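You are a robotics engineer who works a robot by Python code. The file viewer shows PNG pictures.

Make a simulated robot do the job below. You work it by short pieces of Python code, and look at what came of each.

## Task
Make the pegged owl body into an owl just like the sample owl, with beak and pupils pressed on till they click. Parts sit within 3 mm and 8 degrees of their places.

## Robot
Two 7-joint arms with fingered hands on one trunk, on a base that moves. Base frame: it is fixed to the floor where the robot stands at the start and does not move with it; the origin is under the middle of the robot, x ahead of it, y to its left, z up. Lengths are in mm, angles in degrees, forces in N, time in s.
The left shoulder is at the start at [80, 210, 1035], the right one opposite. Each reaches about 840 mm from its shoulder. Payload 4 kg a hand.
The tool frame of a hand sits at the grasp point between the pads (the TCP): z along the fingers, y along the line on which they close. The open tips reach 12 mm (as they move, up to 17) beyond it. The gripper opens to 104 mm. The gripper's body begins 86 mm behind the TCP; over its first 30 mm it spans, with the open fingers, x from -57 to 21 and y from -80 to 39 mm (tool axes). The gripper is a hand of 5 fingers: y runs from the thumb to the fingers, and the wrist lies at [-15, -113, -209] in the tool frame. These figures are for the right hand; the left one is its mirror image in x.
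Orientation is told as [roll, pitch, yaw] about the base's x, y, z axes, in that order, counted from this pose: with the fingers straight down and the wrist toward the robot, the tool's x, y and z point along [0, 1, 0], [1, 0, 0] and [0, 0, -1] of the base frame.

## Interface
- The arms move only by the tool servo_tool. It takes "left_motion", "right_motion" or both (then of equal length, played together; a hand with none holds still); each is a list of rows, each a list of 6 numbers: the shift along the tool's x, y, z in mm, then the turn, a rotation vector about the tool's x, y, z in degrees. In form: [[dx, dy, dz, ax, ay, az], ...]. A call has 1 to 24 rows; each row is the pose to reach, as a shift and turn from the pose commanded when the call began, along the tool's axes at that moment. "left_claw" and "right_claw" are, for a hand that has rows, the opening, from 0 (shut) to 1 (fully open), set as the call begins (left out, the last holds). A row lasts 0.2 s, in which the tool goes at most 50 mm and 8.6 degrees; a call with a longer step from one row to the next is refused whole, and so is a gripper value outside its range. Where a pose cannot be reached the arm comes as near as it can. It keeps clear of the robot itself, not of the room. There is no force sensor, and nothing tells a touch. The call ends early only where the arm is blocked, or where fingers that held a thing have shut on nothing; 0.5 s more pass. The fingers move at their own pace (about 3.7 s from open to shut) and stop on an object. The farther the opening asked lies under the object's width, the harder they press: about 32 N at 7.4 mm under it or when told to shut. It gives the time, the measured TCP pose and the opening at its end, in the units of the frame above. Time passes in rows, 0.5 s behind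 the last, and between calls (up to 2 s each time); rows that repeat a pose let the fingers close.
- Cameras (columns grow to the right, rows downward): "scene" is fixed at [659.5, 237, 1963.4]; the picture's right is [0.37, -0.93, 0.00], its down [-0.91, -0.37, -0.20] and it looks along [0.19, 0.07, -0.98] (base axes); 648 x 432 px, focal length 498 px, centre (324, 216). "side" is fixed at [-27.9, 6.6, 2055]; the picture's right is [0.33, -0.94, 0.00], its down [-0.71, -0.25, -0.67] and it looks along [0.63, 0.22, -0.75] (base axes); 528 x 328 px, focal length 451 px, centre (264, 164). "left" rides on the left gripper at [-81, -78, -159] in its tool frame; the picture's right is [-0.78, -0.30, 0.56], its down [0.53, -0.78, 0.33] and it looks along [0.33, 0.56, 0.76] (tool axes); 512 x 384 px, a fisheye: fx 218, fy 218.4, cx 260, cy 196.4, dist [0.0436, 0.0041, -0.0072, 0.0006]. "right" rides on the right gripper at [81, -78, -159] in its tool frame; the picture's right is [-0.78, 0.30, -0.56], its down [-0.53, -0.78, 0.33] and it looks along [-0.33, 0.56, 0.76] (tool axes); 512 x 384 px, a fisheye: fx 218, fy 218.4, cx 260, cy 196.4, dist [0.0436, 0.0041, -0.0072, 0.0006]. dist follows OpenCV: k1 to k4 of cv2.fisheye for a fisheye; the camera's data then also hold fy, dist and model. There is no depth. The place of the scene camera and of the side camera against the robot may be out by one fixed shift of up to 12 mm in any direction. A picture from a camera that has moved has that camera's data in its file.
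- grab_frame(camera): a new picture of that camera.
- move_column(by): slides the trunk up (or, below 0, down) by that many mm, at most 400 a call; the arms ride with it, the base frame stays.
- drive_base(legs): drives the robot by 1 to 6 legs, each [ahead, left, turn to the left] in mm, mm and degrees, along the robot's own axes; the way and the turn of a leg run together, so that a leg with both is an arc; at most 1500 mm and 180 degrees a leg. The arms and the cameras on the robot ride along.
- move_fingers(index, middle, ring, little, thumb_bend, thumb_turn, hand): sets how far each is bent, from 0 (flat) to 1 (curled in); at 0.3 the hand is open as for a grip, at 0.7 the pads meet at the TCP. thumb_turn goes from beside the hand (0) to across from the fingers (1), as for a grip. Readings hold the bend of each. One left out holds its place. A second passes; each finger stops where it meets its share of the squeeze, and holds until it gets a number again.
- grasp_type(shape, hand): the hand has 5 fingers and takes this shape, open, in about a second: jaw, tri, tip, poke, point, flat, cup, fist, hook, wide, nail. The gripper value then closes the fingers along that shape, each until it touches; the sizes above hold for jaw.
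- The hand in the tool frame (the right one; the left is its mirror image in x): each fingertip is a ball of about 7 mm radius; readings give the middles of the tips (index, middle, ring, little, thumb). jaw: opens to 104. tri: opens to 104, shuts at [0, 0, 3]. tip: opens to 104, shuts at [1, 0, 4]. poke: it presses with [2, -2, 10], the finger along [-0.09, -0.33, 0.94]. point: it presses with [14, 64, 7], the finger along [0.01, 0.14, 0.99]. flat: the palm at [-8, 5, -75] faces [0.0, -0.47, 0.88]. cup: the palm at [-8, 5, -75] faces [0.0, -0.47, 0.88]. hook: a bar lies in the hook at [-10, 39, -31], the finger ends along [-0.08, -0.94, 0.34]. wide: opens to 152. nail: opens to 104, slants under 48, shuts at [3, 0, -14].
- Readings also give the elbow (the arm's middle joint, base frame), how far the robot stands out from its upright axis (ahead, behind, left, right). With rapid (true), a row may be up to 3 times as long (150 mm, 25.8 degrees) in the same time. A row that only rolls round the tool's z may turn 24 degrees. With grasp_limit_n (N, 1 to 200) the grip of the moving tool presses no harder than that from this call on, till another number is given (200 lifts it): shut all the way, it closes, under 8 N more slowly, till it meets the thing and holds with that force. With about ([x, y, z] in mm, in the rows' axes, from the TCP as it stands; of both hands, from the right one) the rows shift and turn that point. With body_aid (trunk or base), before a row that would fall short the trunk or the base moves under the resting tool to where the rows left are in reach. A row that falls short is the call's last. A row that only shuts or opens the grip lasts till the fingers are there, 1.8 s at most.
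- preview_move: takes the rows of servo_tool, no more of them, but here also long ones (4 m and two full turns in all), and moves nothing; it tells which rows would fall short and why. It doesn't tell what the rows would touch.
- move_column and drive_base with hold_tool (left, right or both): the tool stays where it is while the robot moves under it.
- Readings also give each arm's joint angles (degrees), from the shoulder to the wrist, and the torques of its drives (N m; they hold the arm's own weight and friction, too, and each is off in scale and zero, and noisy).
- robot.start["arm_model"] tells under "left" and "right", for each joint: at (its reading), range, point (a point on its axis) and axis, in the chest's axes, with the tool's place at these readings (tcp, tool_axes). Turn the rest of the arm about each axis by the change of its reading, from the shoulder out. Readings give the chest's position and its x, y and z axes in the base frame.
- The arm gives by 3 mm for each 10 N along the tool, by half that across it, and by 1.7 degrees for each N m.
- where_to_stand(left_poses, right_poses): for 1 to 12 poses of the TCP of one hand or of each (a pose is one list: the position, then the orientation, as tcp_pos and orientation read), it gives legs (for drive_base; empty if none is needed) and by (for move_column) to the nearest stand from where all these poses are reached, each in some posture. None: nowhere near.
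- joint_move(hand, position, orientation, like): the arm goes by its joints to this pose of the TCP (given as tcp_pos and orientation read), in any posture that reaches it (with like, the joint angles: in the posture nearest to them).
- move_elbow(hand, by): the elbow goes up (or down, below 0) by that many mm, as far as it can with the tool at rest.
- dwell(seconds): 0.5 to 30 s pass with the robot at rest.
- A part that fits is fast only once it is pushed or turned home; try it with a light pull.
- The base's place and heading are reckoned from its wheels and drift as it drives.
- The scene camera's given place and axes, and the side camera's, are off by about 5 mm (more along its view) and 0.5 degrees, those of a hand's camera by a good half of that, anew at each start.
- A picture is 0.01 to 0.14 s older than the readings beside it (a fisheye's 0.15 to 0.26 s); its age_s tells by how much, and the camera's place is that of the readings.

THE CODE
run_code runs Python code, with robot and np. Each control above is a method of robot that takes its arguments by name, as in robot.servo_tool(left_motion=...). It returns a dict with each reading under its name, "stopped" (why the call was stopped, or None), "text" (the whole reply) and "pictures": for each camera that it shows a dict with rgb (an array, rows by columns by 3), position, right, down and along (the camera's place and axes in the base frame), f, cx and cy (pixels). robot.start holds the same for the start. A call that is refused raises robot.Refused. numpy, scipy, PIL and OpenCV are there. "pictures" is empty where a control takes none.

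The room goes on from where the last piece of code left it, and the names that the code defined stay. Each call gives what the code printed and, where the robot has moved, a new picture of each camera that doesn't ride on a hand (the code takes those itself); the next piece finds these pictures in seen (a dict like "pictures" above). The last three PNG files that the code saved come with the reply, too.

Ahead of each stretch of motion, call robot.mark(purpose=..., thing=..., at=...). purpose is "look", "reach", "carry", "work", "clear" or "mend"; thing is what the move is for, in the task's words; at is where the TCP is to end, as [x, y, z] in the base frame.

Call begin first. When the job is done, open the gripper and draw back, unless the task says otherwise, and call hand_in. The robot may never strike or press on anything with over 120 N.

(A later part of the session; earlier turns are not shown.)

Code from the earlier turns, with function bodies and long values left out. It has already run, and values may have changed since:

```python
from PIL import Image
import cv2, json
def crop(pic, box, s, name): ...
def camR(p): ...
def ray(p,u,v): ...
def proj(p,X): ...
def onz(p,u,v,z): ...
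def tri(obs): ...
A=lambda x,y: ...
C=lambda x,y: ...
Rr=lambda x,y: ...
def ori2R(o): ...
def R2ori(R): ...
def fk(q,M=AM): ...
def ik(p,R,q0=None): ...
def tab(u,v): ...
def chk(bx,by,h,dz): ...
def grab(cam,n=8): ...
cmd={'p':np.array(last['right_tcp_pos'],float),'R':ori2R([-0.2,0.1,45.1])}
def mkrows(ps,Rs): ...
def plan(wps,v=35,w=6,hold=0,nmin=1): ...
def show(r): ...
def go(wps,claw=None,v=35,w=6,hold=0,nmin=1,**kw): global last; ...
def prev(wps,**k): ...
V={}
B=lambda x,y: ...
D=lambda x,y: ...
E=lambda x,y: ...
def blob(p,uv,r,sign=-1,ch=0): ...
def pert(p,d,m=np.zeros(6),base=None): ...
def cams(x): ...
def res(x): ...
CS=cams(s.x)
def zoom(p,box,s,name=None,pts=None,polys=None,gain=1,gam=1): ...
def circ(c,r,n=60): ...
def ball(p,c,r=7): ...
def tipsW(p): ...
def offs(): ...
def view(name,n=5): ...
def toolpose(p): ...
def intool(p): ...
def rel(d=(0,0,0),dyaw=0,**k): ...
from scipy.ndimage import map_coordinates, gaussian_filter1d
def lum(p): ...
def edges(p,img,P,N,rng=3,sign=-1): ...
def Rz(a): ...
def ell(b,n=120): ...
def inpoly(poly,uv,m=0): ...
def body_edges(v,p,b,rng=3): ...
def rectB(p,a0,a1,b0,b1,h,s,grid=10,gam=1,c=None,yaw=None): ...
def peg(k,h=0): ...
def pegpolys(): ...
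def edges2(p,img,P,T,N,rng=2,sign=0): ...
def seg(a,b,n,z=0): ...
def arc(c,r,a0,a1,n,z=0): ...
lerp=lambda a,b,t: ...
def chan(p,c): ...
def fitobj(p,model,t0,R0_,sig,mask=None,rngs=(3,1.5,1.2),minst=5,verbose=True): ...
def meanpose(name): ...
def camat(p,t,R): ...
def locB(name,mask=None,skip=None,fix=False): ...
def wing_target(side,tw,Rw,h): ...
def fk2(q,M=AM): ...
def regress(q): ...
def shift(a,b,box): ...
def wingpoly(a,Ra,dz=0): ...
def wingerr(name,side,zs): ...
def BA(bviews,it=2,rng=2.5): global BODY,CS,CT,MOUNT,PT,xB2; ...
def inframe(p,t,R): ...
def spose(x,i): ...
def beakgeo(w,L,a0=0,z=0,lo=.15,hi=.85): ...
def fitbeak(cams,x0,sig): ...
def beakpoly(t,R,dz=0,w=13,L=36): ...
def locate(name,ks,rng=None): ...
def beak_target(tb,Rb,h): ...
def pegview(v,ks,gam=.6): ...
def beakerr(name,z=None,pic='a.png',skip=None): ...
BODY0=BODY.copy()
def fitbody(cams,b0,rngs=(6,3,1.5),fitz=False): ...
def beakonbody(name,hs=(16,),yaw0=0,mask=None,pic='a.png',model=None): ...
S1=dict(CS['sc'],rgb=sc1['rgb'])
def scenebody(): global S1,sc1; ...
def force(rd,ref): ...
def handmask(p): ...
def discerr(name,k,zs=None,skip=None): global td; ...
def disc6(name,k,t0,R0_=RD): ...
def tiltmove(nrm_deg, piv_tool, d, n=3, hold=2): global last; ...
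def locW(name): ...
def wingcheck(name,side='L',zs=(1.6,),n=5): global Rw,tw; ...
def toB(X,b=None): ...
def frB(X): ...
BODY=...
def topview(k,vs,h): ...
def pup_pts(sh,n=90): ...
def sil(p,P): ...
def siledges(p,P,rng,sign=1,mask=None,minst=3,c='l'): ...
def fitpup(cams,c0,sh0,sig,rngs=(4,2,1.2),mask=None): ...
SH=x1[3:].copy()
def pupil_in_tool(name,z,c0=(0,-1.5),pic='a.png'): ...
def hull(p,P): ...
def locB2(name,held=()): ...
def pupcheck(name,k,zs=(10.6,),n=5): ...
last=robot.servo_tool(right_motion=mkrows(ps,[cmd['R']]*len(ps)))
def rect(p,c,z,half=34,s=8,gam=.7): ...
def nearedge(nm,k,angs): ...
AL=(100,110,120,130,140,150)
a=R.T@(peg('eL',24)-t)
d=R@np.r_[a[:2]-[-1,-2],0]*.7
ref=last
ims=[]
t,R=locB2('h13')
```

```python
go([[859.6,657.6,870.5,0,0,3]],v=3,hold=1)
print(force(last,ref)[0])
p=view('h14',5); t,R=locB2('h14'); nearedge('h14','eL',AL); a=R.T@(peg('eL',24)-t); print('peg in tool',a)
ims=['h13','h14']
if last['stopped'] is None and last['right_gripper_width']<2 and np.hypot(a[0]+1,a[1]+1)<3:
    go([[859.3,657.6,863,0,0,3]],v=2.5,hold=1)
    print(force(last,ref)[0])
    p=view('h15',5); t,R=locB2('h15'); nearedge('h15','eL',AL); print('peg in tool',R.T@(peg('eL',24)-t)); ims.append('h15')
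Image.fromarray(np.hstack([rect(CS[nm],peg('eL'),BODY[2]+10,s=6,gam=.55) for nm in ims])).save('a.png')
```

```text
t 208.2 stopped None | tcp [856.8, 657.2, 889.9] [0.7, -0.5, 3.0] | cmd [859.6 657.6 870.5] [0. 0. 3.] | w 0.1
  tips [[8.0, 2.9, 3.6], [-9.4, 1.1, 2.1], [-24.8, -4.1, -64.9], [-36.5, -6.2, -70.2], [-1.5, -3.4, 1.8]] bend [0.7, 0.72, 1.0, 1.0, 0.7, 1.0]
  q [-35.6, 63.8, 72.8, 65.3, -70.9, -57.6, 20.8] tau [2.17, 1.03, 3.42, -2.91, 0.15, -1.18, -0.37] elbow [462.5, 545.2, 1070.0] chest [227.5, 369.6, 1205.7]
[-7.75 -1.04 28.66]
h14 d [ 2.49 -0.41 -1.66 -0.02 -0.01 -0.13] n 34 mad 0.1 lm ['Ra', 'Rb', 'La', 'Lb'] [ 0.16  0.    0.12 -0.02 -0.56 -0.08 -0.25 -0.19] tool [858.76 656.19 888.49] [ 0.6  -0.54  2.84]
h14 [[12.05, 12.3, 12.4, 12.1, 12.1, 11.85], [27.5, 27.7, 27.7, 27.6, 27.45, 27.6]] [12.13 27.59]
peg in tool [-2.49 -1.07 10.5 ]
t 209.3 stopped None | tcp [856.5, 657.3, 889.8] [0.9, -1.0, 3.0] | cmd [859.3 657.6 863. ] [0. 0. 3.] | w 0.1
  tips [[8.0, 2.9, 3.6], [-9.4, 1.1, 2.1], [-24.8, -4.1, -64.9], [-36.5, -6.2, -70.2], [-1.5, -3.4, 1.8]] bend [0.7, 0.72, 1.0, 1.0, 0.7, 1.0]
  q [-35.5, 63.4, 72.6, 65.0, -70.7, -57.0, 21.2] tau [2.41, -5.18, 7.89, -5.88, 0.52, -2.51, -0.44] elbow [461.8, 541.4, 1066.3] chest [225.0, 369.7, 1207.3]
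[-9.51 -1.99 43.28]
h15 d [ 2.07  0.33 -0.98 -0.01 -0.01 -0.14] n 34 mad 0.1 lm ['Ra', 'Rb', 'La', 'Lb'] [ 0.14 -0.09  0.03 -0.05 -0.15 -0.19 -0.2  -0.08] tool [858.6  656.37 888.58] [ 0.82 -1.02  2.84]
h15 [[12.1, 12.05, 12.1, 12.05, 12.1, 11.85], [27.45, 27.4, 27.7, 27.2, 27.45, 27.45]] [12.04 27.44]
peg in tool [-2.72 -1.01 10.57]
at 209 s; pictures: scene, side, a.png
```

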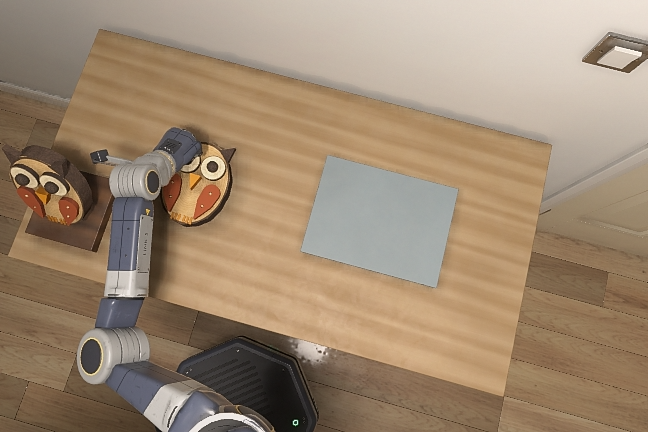

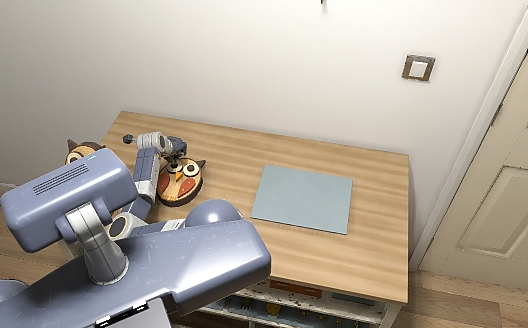

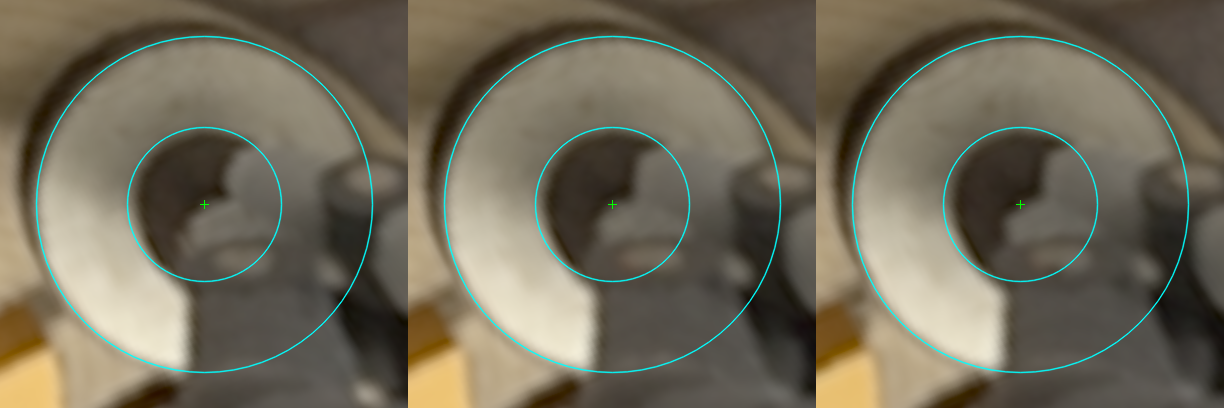

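```python
robot.mark(purpose='work',thing='pupil',at=[860,656,875])
go([[860.6,658.2,892.5,0,0,3]],v=8)
go([[860.8,658.4,892.5,0,0,3]],claw=0.31,hold=1,grasp_limit_n=6)
ref=last
p=view('h16',5); t,R=locB2('h16'); nearedge('h16','eL',AL); a=R.T@(peg('eL',24)-t); print('peg in tool',a)
d=R@np.r_[a[:2]-[-1.9,-2.5],0]*.6
rel([d[0],d[1],874.0-cmd['p'][2]],v=7,hold=1)
print(force(last,ref)[0])
p=view('h17',5); t,R=locB2('h17'); nearedge('h17','eL',AL); a=R.T@(peg('eL',10)-t); print('peg in tool',a); print(pupil_in_tool('h17',10.7))
```

```text
t 210.8 stopped None | tcp [859.9, 655.3, 895.0] [0.2, 0.1, 2.9] | cmd [860.6 658.2 892.5] [0. 0. 3.] | w 0.1
  tips [[8.0, 2.9, 3.6], [-9.4, 1.1, 2.1], [-24.8, -4.1, -64.9], [-36.5, -6.2, -70.2], [-0.3, -1.7, 2.2]] bend [0.7, 0.72, 1.0, 1.0, 0.7, 1.0]
  q [-36.2, 65.0, 73.2, 66.5, -71.8, -58.8, 19.7] tau [-0.66, 13.47, -4.65, 2.02, -0.07, 0.52, -0.21] elbow [460.1, 546.2, 1073.8] chest [232.6, 373.6, 1206.3]
t 212.4 stopped None | tcp [860.7, 657.0, 894.2] [0.2, 0.1, 2.9] | cmd [860.8 658.4 892.5] [0. 0. 3.] | w 32.8
  tips [[9.3, 22.8, 3.4], [-9.2, 23.4, 4.3], [-25.4, -6.5, -55.2], [-35.8, -7.4, -61.3], [0.2, -24.2, 2.3]] bend [0.58, 0.58, 0.95, 0.96, 0.57, 1.0]
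  q [-36.0, 65.0, 73.1, 66.3, -71.9, -58.8, 19.8] tau [0.06, 13.05, -4.77, 1.49, -0.01, 0.37, -0.17] elbow [460.1, 546.2, 1073.8] chest [232.6, 373.6, 1206.5]
h16 d [ 0.19 -1.12 -1.78 -0.02 -0.   -0.16] n 35 mad 0.1 lm ['Ra', 'Rb', 'La', 'Lb'] [ 0.19  0.    0.14 -0.02 -0.45 -0.04 -0.29 -0.24] tool [859.93 655.02 892.92] [0.14 0.11 2.73]
h16 [[12.25, 12.4, 12.3, 12.0, 12.1, 11.95], [27.3, 27.45, 27.55, 27.65, 27.45, 27.65]] [12.17 27.51]
peg in tool [-1.2  -2.06 14.97]
t 213.6 stopped None | tcp [858.2, 658.0, 875.1] [0.3, 0.0, 2.9] | cmd [861.05 658.83 874.  ] [0. 0. 3.] | w 32.8
  tips [[9.3, 22.8, 3.4], [-9.2, 23.4, 4.3], [-25.4, -6.5, -55.2], [-35.8, -7.4, -61.3], [0.2, -24.2, 2.3]] bend [0.58, 0.58, 0.95, 0.96, 0.57, 1.0]
  q [-35.9, 63.0, 73.5, 65.0, -71.0, -56.9, 21.3] tau [-0.24, 11.4, -3.62, 1.85, -0.01, 0.03, -0.25] elbow [458.5, 542.0, 1062.3] chest [232.3, 373.5, 1206.5]
[0.3  0.74 2.32]
h17 d [ 1.64 -0.3  -0.09 -0.03 -0.01 -0.16] n 35 mad 0.1 lm ['Ra', 'Rb', 'La', 'Lb'] [ 0.39  0.06  0.31  0.07 -0.71 -0.19 -0.13 -0.11] tool [859.96 656.19 875.02] [ 0.26 -0.01  2.75]
h17 [[12.15, 12.05, 12.0, 12.1, 12.15, 12.1], [27.2, 27.4, 27.3, 27.9, 27.6, 27.6]] [12.09 27.5 ]
peg in tool [-2.38 -2.18 11.06]
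[ -2.69   1.67 -10.7   12.85   6.34  13.     2.19] n 44 mad 0.09481992848268164 [0.06 0.09 0.02 0.02 0.02 0.02 0.02]
[-2.69 -1.67 10.7 ]
at 214 s; pictures: scene, side, a.png
```

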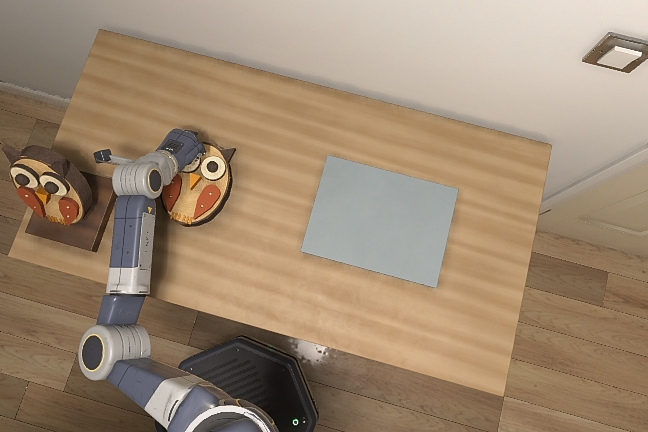

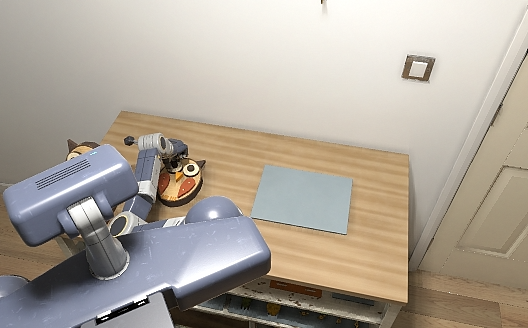

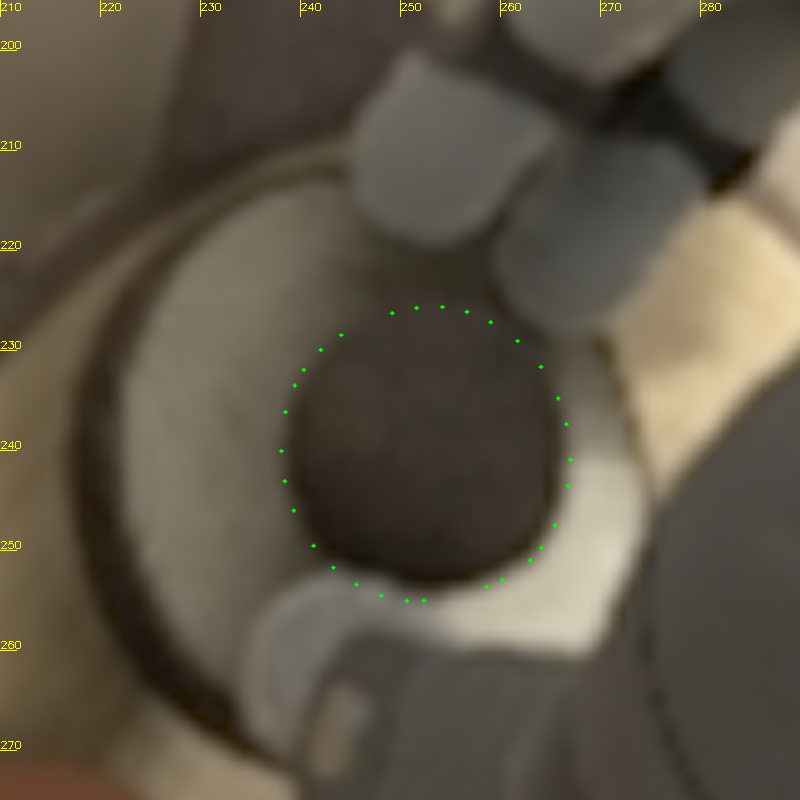

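```python
rel([0.3,-0.4,-0.2],claw=0.0,hold=3,grasp_limit_n=6)
print(force(last,ref)[0])
p=view('h18',5); t,R=locB2('h18'); nearedge('h18','eL',AL)
rel([0,0,4.0],v=2,hold=1)
print(force(last,ref)[0])
p=view('h19',5); t,R=locB2('h19'); nearedge('h19','eL',AL)
for nm in ('h17','h18','h19'):
    x=fitpup([CS[nm]],peg('eL',11),SH,np.array([.05,.05,5,.02,.02,.02,.02]),mask=handmask(V[nm]))
Image.fromarray(np.hstack([rect(CS[nm],peg('eL'),BODY[2]+10,s=7,gam=.55) for nm in ('h18','h19')])).save('a.png')
```

```text
t 215.7 stopped None | tcp [858.5, 657.8, 875.3] [0.3, 0.1, 2.9] | cmd [861.35 658.43 873.8 ] [0. 0. 3.] | w 17.6
  tips [[8.6, 13.5, 4.2], [-9.8, 16.0, 3.3], [-24.5, -6.6, -62.4], [-35.7, -6.7, -68.8], [-0.3, -19.3, 3.5]] bend [0.65, 0.63, 1.0, 1.0, 0.62, 1.0]
  q [-35.7, 63.1, 73.5, 64.8, -70.9, -57.0, 21.2] tau [-0.06, 10.79, -3.13, 1.24, -0.03, -0.02, -0.23] elbow [461.0, 545.5, 1067.3] chest [232.6, 372.8, 1205.9]
[-0.46  0.45  4.35]
h18 d [ 1.04 -1.07 -1.41 -0.02 -0.01 -0.2 ] n 36 mad 0.1 lm ['Ra', 'Rb', 'La', 'Lb'] [ 0.18 -0.06  0.14  0.06 -0.18 -0.14 -0.17 -0.13] tool [860.06 655.74 874.8 ] [0.21 0.12 2.77]
h18 [[12.2, 12.25, 12.35, 12.2, 12.3, 11.4], [27.3, 27.3, 27.5, 27.4, 27.55, 27.65]] [12.12 27.45]
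t 217.0 stopped None | tcp [859.5, 657.5, 878.4] [0.2, 0.1, 2.9] | cmd [861.35 658.43 877.8 ] [0. 0. 3.] | w 17.9
  tips [[8.6, 13.5, 4.2], [-7.9, 15.7, 4.1], [-25.1, -5.2, -64.1], [-36.9, -6.1, -68.8], [0.3, -18.7, 3.0]] bend [0.65, 0.63, 1.0, 1.0, 0.62, 1.0]
  q [-35.8, 63.2, 73.3, 65.1, -71.0, -57.4, 21.1] tau [0.14, 14.36, -5.26, 2.65, -0.16, 0.79, -0.15] elbow [460.9, 540.5, 1063.1] chest [232.8, 373.9, 1205.5]
[-0.54  0.37 -2.87]
h19 d [ 1.21 -0.82 -1.78 -0.02 -0.   -0.15] n 36 mad 0.1 lm ['Ra', 'Rb', 'La', 'Lb'] [ 0.25 -0.03  0.22 -0.01 -0.16 -0.14 -0.29 -0.1 ] tool [860.46 655.95 876.22] [0.13 0.17 2.78]
h19 [[12.3, 12.25, 12.35, 12.15, 12.2, 11.75], [27.4, 27.5, 27.35, 27.95, 27.65, 27.7]] [12.17 27.59]
[857.96 653.79 865.08  12.84   6.33  13.     2.19] n 44 mad 0.10049666304649946 [0.07 0.06 0.15 0.02 0.02 0.02 0.02]
[857.98 653.8  864.89  12.84   6.34  13.     2.19] n 36 mad 0.08489579311164461 [0.09 0.07 0.18 0.02 0.02 0.02 0.02]
[857.95 653.78 864.77  12.84   6.33  13.     2.19] n 34 mad 0.10728487441592183 [0.07 0.05 0.16 0.02 0.02 0.02 0.02]
at 217 s; pictures: scene, side, a.png
```

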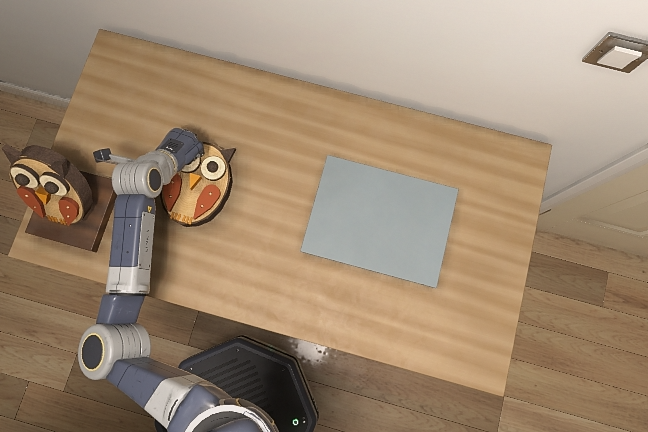

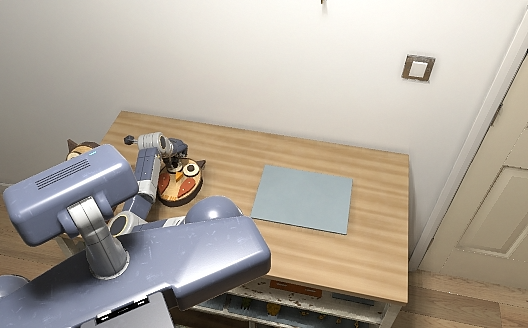

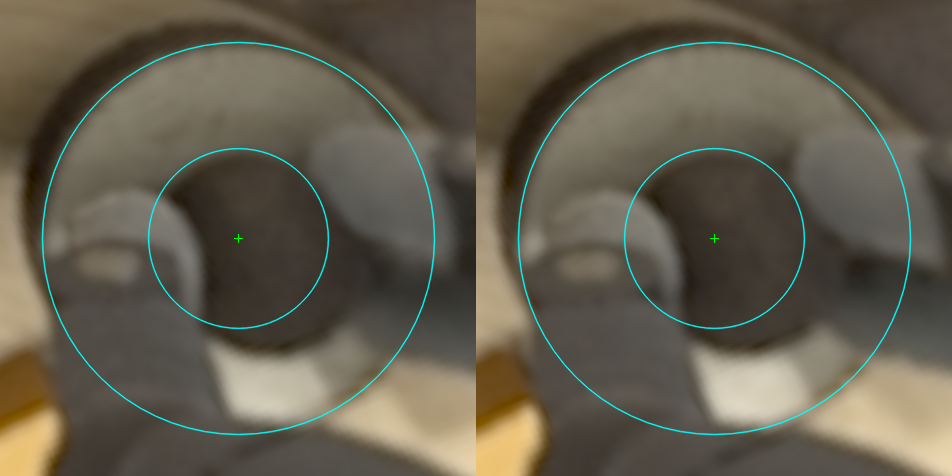

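```python
robot.mark(purpose='clear',thing='pupil',at=[800,450,965])
rel([0,0,-1.3],claw=0.32,hold=2)
W=[[cmd['p'][0],cmd['p'][1]-1,905,0,0,3],[848,620,945,0,0,12],[800,450,965,0,0,40]]
prev(W)
go(W,claw=1.0,v=22,hold=2)
p=view('z1',5); b=scenebody()
Image.fromarray(np.hstack([zoom(S1,(0,130,110,240),6),zoom(S1,(145,125,255,235),6)])).save('b.png')
Image.fromarray(np.asarray(V['z1']['rgb']).astype(np.uint8)).resize((1024,768),Image.LANCZOS).save('a.png')
```

```text
t 218.1 stopped None | tcp [860.0, 655.8, 877.2] [0.2, 0.1, 2.9] | cmd [861.35 658.43 876.5 ] [0. 0. 3.] | w 32.6
  tips [[8.7, 23.1, 4.5], [-8.6, 23.5, 3.9], [-25.2, -6.2, -57.9], [-36.6, -7.5, -65.3], [0.0, -24.7, 3.2]] bend [0.58, 0.57, 0.98, 0.98, 0.57, 1.0]
  q [-35.7, 63.1, 73.3, 65.0, -70.9, -57.3, 21.1] tau [-0.33, 12.72, -4.6, 1.9, -0.02, 0.4, -0.2] elbow [461.4, 542.3, 1063.6] chest [232.4, 373.6, 1205.6]
every row is in reach
right fingertips at the last pose, as now bent (base frame): [[810.0, 470.0, 962.0], [823.0, 456.0, 962.0], [810.0, 425.0, 1025.0], [816.0, 414.0, 1031.0], [779.0, 432.0, 963.0]]
t 221.5 stopped None | tcp [799.1, 448.7, 964.7] [0.0, -0.2, 40.2] | cmd [800. 450. 965.] [ 0.  0. 40.] | w 97.1
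  tips [[9.2, 56.9, 2.7], [-8.2, 58.9, 3.8], [-25.1, -6.8, -55.1], [-37.2, -8.2, -61.9], [0.0, -59.6, 1.7]] bend [0.31, 0.3, 0.95, 0.96, 0.34, 0.97]
  q [-27.0, 64.5, 79.9, 113.5, -33.2, -96.5, -67.8] tau [-0.19, 9.28, -4.16, 0.32, 0.94, 0.01, -0.16] elbow [498.9, 541.4, 1075.1] chest [232.7, 373.4, 1206.7]
body [817.28 618.63 853.95   4.98  94.67  72.98] n 102 mad 0.09639860350959792
at 222 s; pictures: scene, side, b.png, a.png
```

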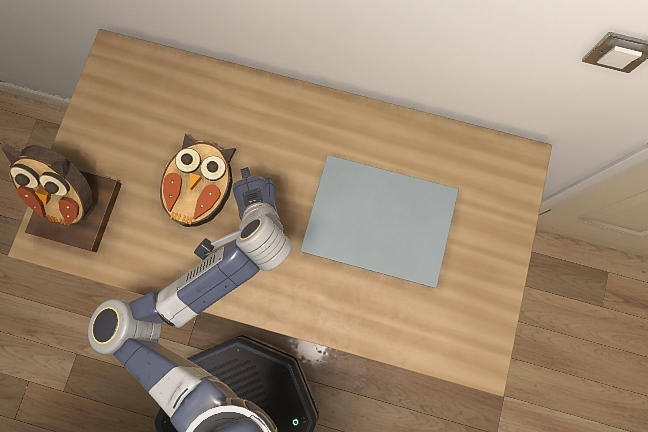

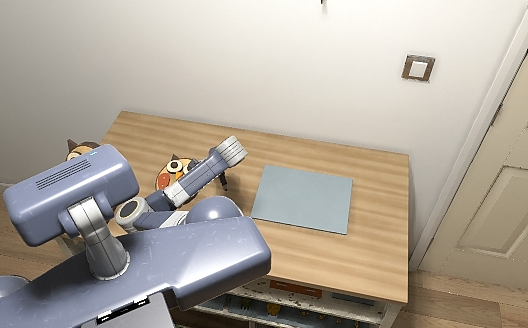

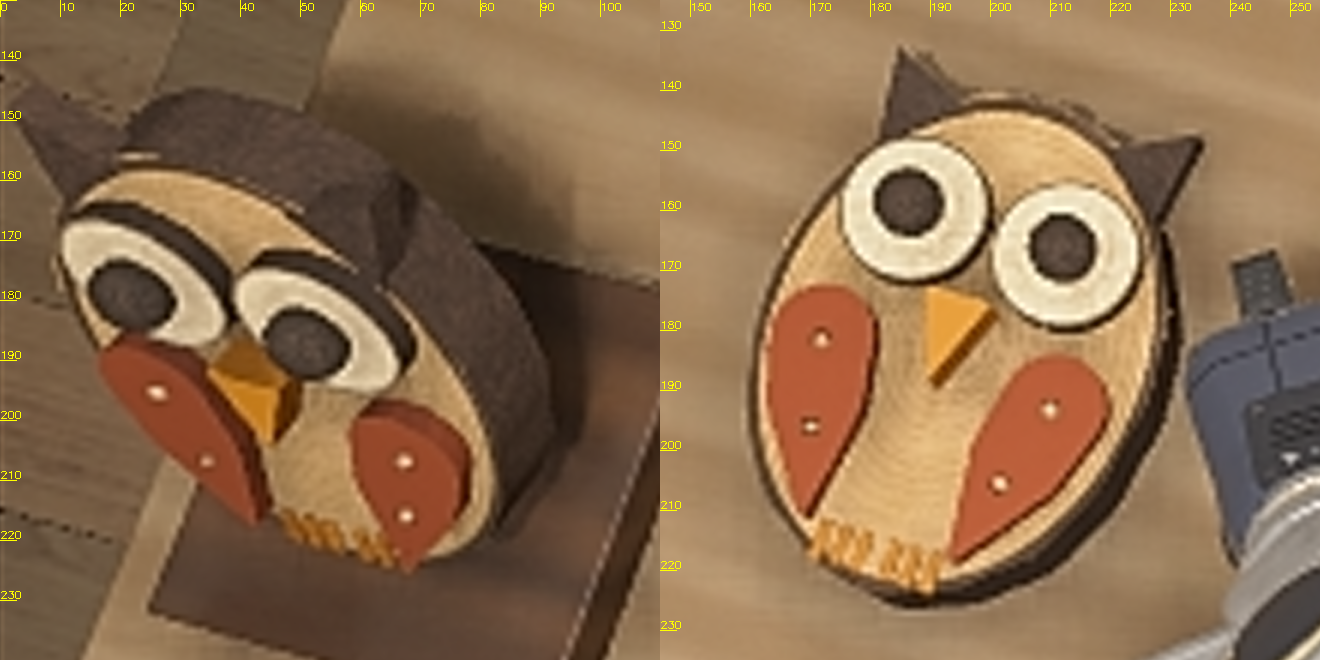

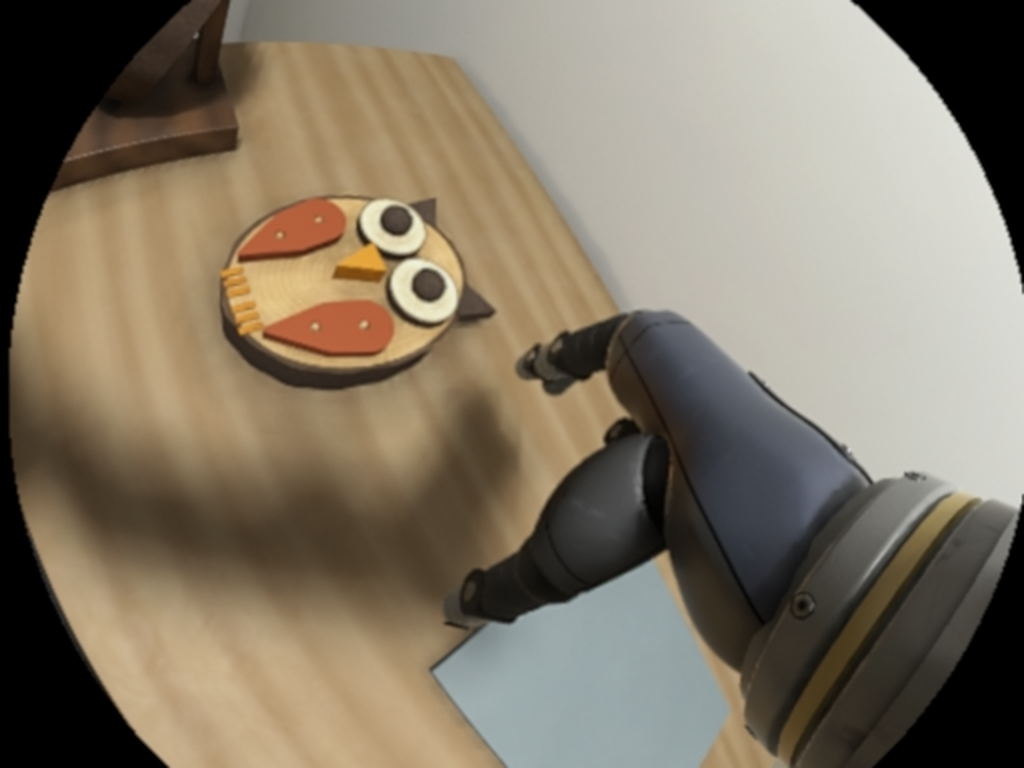

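```python
t,R=locB2('z1')
for k in ('eL','eR'):
    for cams,nm in (([CS['z1']],'z1'),([S1],'scene')):
        x=fitpup(cams,peg(k,11),SH,np.array([3,3,.02,.02,.02,.02,.02]),rngs=(2,1.2)); print(k,nm,x[:3]-peg(k))
x=fitpup([CS['z1'],CS['pp5']],peg('eR',11),SH,np.array([3,3,5,.02,.02,.02,.02]),mask=handmask(V['pp5']),rngs=(2,1.2)); print('eR tri',x[:3]-peg('eR'))
x=fitpup([CS['z1'],CS['h17']],peg('eL',11),SH,np.array([3,3,5,.02,.02,.02,.02]),mask=handmask(V['h17']),rngs=(2,1.2)); print('eL tri',x[:3]-peg('eL'))
print('body shift',np.array(b[:2])-np.array(BODY0[:2]))
zoom(CS['z1'],(100,85,255,200),7,'a.png',gam=.8)
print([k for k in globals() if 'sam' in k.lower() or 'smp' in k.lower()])
```

```text
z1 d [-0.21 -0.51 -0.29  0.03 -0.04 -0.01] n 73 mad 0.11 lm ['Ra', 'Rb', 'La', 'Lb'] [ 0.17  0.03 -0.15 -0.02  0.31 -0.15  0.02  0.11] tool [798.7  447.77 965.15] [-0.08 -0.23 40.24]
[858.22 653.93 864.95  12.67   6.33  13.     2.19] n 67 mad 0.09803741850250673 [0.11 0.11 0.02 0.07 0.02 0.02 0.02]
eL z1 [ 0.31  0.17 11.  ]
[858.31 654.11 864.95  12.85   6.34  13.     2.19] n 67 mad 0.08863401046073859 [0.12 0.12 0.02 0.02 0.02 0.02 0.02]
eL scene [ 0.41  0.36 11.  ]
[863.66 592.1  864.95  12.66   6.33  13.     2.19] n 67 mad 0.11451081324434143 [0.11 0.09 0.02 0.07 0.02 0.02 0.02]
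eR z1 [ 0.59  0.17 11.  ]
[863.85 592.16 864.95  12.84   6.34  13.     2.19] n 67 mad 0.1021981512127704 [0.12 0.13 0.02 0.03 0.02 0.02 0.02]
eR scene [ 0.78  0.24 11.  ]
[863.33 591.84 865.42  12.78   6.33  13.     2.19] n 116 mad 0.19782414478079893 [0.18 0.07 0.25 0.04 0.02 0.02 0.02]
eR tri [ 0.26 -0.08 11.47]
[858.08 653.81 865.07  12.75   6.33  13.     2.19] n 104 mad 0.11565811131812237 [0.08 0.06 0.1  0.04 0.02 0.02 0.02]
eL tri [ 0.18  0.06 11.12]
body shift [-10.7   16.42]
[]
at 222 s; pictures: a.png
```

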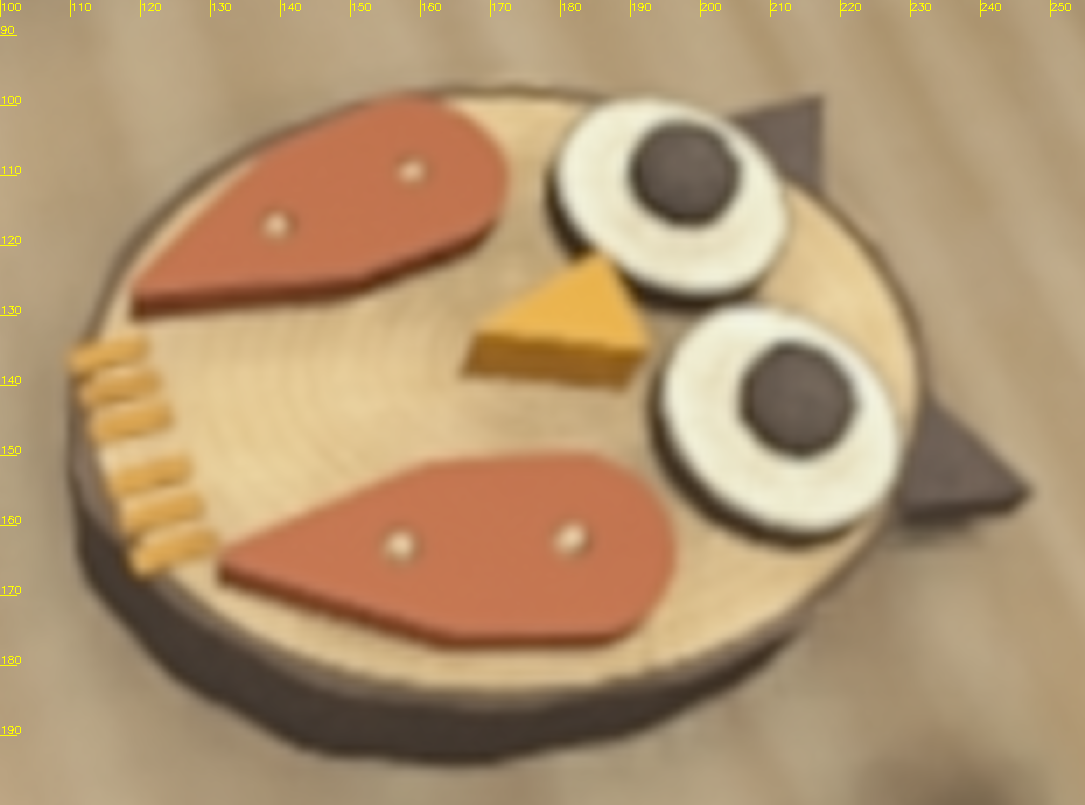

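Request:
hand_in()

```text
Handed in.
```

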